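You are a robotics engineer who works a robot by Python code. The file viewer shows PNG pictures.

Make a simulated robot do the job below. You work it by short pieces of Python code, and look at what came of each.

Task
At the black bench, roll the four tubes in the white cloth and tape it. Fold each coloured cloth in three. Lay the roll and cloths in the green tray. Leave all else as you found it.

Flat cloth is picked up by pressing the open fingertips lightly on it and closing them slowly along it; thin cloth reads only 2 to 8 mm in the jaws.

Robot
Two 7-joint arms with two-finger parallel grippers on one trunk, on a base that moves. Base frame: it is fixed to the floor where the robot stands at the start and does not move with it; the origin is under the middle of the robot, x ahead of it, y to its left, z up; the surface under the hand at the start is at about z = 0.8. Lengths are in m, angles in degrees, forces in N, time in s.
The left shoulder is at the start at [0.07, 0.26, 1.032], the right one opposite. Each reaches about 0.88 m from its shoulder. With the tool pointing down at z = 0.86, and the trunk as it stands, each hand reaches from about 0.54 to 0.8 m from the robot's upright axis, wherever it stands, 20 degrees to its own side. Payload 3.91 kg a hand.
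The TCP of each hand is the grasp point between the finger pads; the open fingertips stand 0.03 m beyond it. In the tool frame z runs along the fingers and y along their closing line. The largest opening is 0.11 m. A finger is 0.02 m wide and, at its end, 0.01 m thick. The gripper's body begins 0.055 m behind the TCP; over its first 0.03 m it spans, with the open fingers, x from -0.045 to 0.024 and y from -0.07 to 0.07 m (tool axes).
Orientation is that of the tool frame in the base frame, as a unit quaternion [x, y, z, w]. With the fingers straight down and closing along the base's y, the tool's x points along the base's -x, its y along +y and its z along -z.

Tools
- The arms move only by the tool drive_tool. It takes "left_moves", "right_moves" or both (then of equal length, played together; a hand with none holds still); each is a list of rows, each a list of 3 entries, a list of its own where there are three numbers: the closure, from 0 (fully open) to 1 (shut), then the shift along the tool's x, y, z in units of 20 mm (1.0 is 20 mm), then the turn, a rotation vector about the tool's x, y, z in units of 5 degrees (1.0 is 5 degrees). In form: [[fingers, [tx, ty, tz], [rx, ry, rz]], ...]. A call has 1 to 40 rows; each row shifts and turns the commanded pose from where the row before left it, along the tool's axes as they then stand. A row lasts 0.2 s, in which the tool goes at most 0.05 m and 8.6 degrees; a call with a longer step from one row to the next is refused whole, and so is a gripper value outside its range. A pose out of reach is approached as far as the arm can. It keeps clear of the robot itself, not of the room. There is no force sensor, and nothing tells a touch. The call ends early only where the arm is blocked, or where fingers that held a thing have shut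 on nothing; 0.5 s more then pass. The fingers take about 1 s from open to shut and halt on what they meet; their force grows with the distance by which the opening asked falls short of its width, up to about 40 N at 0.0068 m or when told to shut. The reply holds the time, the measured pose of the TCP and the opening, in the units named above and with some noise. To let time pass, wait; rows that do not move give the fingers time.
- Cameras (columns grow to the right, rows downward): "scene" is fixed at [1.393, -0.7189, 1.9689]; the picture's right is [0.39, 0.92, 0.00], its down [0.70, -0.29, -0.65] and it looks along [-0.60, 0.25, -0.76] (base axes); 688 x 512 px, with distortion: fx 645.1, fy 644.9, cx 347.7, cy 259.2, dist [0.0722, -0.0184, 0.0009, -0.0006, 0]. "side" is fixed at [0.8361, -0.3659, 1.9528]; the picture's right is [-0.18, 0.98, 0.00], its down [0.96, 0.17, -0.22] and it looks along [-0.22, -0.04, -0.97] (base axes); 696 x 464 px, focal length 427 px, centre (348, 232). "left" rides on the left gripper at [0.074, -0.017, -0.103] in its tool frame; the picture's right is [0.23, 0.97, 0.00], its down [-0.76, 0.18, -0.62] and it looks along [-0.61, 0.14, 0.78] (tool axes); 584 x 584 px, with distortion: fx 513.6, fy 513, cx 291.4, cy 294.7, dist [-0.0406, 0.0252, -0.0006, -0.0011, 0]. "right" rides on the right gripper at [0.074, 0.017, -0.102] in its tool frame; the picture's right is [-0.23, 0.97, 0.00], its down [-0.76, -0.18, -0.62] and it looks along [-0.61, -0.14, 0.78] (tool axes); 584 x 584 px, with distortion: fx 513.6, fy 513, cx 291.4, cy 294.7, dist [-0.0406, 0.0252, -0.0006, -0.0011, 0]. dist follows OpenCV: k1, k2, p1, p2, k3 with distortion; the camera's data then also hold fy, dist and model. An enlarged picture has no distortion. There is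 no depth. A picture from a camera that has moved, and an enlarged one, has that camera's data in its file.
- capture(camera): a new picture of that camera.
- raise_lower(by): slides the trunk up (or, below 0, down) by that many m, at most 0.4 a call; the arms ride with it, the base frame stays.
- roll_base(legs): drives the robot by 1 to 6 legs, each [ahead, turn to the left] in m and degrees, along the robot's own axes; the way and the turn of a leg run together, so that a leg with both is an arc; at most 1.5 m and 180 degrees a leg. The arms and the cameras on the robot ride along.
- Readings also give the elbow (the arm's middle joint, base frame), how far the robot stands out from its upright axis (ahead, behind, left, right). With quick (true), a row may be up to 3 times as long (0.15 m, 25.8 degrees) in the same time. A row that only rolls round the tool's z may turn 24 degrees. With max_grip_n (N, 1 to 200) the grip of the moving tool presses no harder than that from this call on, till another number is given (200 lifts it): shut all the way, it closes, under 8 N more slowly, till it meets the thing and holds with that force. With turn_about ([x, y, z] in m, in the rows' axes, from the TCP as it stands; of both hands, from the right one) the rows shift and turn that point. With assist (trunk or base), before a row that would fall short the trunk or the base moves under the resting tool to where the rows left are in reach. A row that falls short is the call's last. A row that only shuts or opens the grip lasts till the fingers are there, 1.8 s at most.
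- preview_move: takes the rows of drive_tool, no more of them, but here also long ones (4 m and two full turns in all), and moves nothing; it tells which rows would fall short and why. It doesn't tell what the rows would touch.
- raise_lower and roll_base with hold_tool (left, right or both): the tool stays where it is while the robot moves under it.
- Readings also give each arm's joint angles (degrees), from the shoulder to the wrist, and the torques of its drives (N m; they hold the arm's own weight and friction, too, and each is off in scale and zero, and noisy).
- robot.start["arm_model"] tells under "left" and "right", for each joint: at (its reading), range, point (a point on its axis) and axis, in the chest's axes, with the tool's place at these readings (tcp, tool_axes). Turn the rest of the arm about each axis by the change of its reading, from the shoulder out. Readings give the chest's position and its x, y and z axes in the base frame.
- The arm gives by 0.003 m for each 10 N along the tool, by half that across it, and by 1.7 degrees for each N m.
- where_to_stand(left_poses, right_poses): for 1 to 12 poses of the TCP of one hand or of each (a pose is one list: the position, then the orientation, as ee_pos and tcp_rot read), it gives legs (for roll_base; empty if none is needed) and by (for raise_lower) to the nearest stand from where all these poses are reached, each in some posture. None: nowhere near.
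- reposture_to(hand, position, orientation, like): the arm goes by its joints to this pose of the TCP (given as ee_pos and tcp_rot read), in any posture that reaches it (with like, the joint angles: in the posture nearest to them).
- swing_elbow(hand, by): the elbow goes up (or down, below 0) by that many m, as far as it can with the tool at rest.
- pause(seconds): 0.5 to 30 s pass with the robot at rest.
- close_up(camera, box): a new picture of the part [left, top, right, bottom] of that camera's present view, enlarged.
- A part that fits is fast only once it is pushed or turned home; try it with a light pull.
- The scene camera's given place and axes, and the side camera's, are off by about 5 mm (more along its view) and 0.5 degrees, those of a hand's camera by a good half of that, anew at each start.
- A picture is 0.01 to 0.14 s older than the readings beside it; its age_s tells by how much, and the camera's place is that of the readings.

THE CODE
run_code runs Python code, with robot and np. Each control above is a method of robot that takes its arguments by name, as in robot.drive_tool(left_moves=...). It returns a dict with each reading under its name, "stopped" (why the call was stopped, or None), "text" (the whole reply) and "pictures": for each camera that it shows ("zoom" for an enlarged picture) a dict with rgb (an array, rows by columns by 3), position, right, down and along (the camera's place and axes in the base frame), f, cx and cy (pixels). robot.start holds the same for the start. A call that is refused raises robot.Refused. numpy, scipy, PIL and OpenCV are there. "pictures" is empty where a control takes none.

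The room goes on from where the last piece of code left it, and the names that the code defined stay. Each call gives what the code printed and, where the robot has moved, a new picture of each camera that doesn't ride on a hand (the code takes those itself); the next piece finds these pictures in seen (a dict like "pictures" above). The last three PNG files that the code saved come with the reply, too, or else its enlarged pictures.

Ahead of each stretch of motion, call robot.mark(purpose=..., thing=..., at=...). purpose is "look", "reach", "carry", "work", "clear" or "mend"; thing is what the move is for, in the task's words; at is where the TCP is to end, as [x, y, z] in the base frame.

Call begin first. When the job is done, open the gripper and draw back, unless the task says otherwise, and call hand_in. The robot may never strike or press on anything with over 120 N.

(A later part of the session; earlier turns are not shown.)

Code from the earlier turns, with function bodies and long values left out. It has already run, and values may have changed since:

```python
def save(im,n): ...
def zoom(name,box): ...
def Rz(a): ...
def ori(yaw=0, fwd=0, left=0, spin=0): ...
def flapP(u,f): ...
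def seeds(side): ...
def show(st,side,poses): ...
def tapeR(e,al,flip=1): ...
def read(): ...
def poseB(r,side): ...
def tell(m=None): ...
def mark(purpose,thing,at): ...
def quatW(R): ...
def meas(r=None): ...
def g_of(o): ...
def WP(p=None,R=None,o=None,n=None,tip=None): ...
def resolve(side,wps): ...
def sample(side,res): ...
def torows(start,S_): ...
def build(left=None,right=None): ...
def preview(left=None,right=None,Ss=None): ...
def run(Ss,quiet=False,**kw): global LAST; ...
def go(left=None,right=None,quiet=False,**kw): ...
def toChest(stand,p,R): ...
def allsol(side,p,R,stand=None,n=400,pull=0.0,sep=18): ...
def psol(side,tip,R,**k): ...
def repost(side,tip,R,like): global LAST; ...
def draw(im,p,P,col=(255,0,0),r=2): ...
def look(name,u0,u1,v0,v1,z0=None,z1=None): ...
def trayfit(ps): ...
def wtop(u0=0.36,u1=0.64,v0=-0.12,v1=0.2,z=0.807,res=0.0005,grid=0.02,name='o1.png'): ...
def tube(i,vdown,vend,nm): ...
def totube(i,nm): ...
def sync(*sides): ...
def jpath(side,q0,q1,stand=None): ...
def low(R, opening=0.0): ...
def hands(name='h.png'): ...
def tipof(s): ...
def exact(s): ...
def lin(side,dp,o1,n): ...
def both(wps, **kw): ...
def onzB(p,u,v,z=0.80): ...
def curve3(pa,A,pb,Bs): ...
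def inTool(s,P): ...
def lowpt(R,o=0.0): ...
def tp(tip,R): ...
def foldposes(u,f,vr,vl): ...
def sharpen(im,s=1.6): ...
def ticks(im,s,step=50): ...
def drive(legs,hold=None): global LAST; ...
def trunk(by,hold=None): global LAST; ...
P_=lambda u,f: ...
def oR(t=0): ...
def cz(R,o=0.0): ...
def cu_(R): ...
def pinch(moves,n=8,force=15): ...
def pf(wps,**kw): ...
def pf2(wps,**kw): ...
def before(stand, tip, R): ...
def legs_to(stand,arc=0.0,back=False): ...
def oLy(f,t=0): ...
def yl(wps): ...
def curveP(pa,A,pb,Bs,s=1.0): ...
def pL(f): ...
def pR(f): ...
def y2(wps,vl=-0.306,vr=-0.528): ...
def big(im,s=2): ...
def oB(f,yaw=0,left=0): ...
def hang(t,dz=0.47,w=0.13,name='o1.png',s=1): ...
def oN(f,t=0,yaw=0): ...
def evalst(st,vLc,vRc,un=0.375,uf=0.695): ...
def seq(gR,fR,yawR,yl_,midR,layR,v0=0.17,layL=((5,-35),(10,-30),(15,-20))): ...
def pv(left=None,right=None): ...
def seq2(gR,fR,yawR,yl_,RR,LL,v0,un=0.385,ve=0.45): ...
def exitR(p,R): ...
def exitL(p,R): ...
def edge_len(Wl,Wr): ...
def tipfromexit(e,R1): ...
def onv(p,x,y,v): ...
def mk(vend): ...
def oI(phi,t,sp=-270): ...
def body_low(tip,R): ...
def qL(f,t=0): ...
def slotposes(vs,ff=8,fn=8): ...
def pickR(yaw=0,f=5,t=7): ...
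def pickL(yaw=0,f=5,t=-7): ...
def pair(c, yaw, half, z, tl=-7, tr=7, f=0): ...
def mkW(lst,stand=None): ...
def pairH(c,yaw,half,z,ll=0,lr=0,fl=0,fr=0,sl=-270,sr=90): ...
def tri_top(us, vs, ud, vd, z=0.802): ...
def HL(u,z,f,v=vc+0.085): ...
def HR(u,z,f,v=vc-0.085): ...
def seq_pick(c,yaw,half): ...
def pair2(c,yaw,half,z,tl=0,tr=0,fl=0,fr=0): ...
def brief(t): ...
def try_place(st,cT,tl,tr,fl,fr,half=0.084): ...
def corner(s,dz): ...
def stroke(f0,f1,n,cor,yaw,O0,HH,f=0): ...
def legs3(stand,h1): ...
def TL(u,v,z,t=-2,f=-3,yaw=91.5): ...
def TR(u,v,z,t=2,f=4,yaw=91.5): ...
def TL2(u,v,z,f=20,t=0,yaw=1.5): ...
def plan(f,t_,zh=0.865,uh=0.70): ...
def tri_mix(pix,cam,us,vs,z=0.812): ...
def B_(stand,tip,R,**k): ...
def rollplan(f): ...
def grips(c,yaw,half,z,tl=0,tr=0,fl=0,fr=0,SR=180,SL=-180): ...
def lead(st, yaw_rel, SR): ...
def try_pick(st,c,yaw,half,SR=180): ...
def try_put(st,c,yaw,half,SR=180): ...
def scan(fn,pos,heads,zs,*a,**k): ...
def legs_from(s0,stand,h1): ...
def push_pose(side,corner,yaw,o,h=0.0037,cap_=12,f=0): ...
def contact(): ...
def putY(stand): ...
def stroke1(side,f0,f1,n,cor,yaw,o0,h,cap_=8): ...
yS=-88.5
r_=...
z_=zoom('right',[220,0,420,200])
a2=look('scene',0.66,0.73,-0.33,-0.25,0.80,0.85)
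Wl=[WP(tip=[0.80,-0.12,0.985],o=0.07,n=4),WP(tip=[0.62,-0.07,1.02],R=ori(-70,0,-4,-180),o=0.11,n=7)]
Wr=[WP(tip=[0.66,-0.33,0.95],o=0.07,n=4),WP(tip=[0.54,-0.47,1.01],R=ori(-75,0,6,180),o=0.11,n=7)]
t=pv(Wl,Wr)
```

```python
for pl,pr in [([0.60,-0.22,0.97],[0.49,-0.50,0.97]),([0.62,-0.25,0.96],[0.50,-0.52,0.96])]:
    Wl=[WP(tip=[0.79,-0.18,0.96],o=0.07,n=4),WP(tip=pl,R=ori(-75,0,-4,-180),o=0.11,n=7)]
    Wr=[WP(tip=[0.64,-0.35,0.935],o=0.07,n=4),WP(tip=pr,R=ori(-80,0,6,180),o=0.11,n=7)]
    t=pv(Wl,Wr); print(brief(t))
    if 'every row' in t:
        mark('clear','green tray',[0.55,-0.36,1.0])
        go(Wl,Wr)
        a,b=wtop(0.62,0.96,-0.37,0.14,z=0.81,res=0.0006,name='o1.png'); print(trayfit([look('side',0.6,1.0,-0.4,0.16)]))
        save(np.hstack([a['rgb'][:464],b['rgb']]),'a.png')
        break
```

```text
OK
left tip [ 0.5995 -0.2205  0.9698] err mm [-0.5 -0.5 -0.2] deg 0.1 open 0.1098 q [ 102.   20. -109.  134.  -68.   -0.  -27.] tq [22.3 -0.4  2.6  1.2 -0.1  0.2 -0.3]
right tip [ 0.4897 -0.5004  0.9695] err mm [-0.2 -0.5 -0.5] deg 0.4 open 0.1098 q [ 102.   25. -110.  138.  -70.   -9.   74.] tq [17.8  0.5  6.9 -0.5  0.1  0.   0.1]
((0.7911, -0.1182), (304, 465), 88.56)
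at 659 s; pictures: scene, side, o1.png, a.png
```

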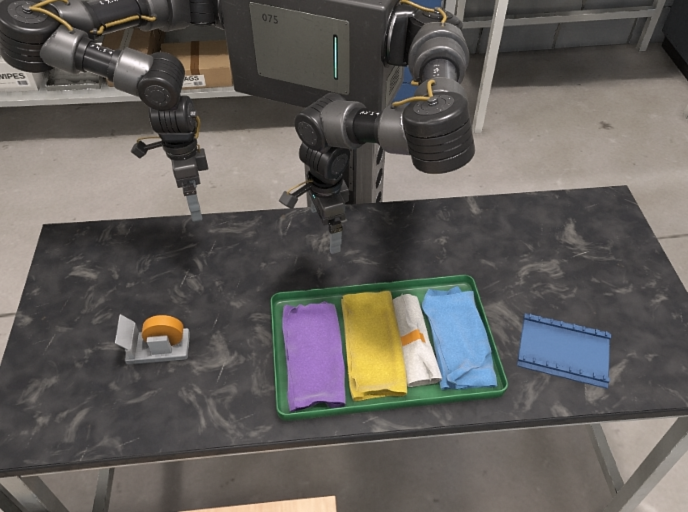

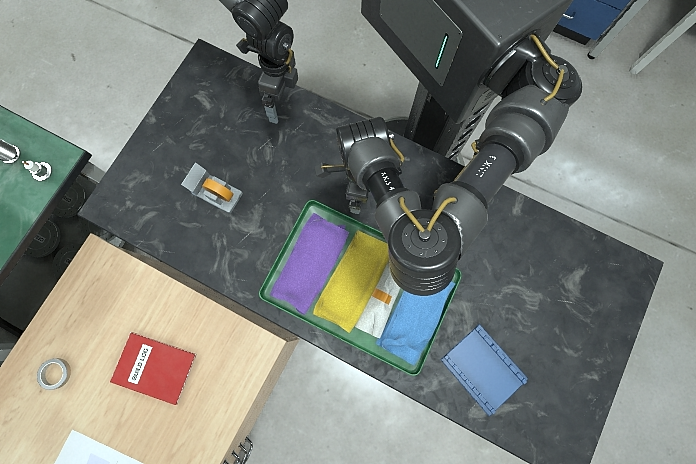

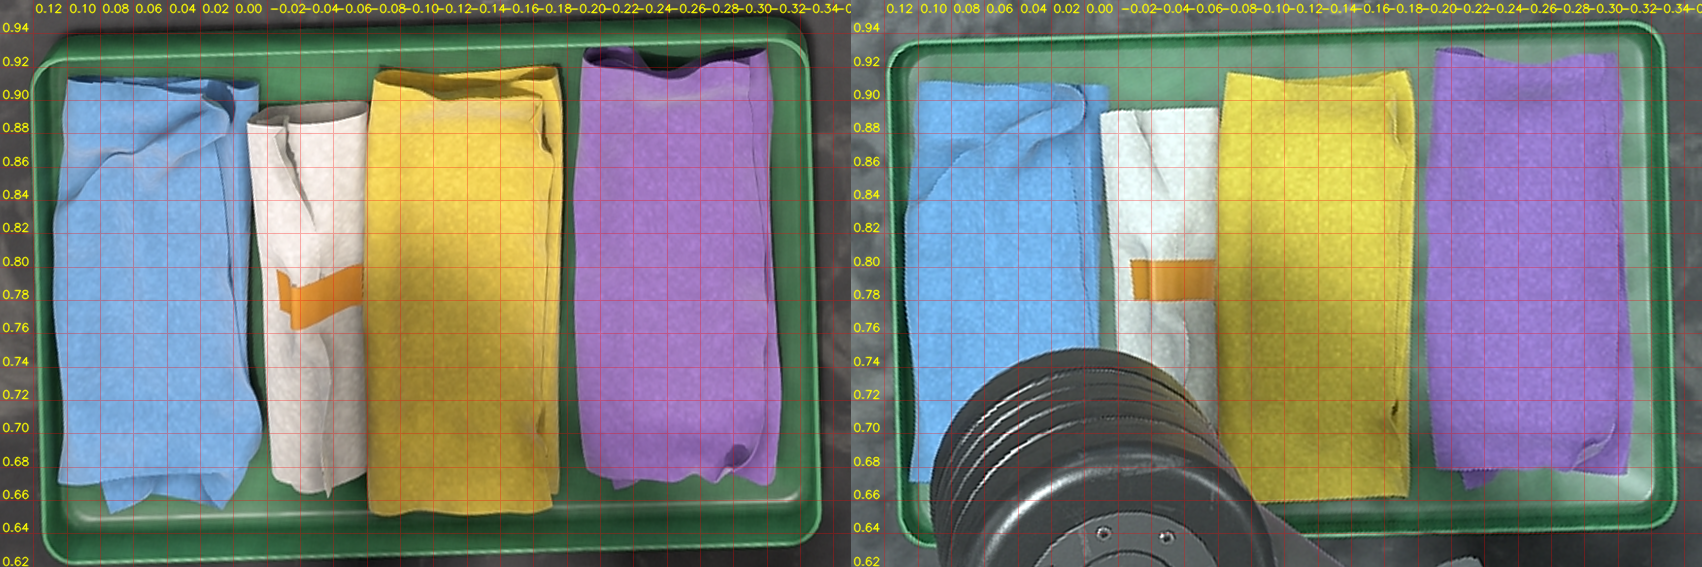

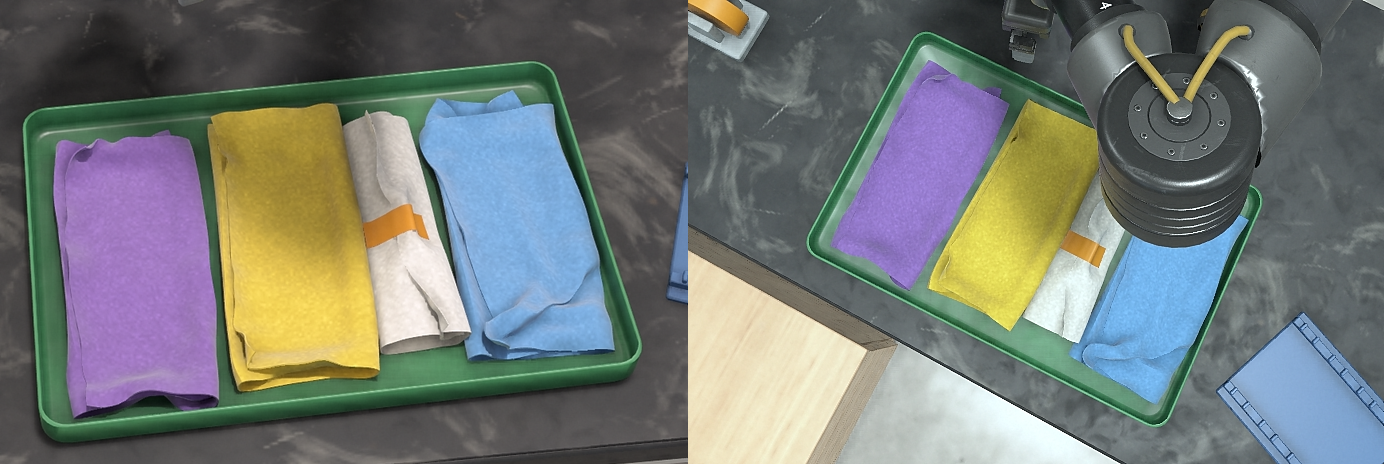

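```python
from PIL import Image
a = robot.capture(camera="scene")
b = robot.capture(camera="side")
Image.fromarray(a["pictures"]["scene"]["rgb"]).save("final_scene.png")
Image.fromarray(b["pictures"]["side"]["rgb"]).save("final_side.png")
print(b["text"][:1500])
```

```text
taken
at 659 s; pictures: final_scene.png, final_side.png
```

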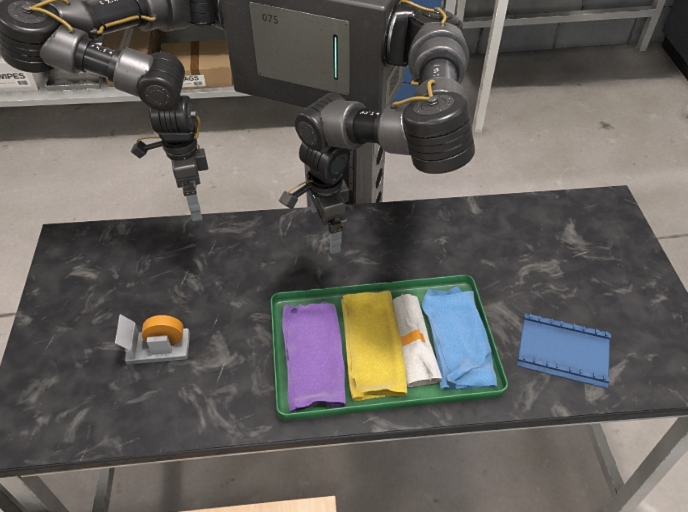

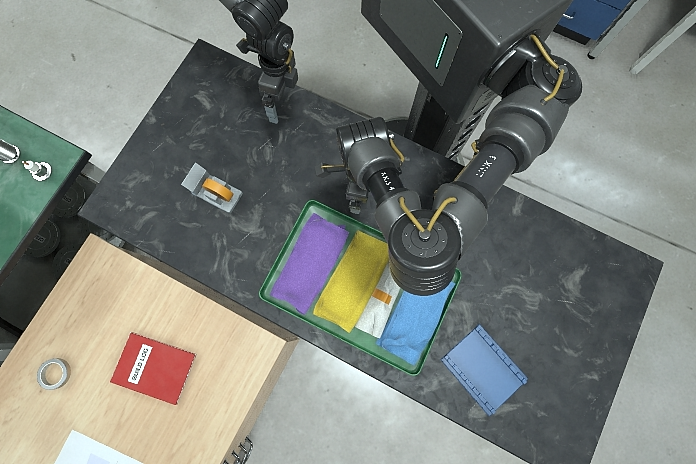

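Request:
hand_in()

```text
Handed in.
```

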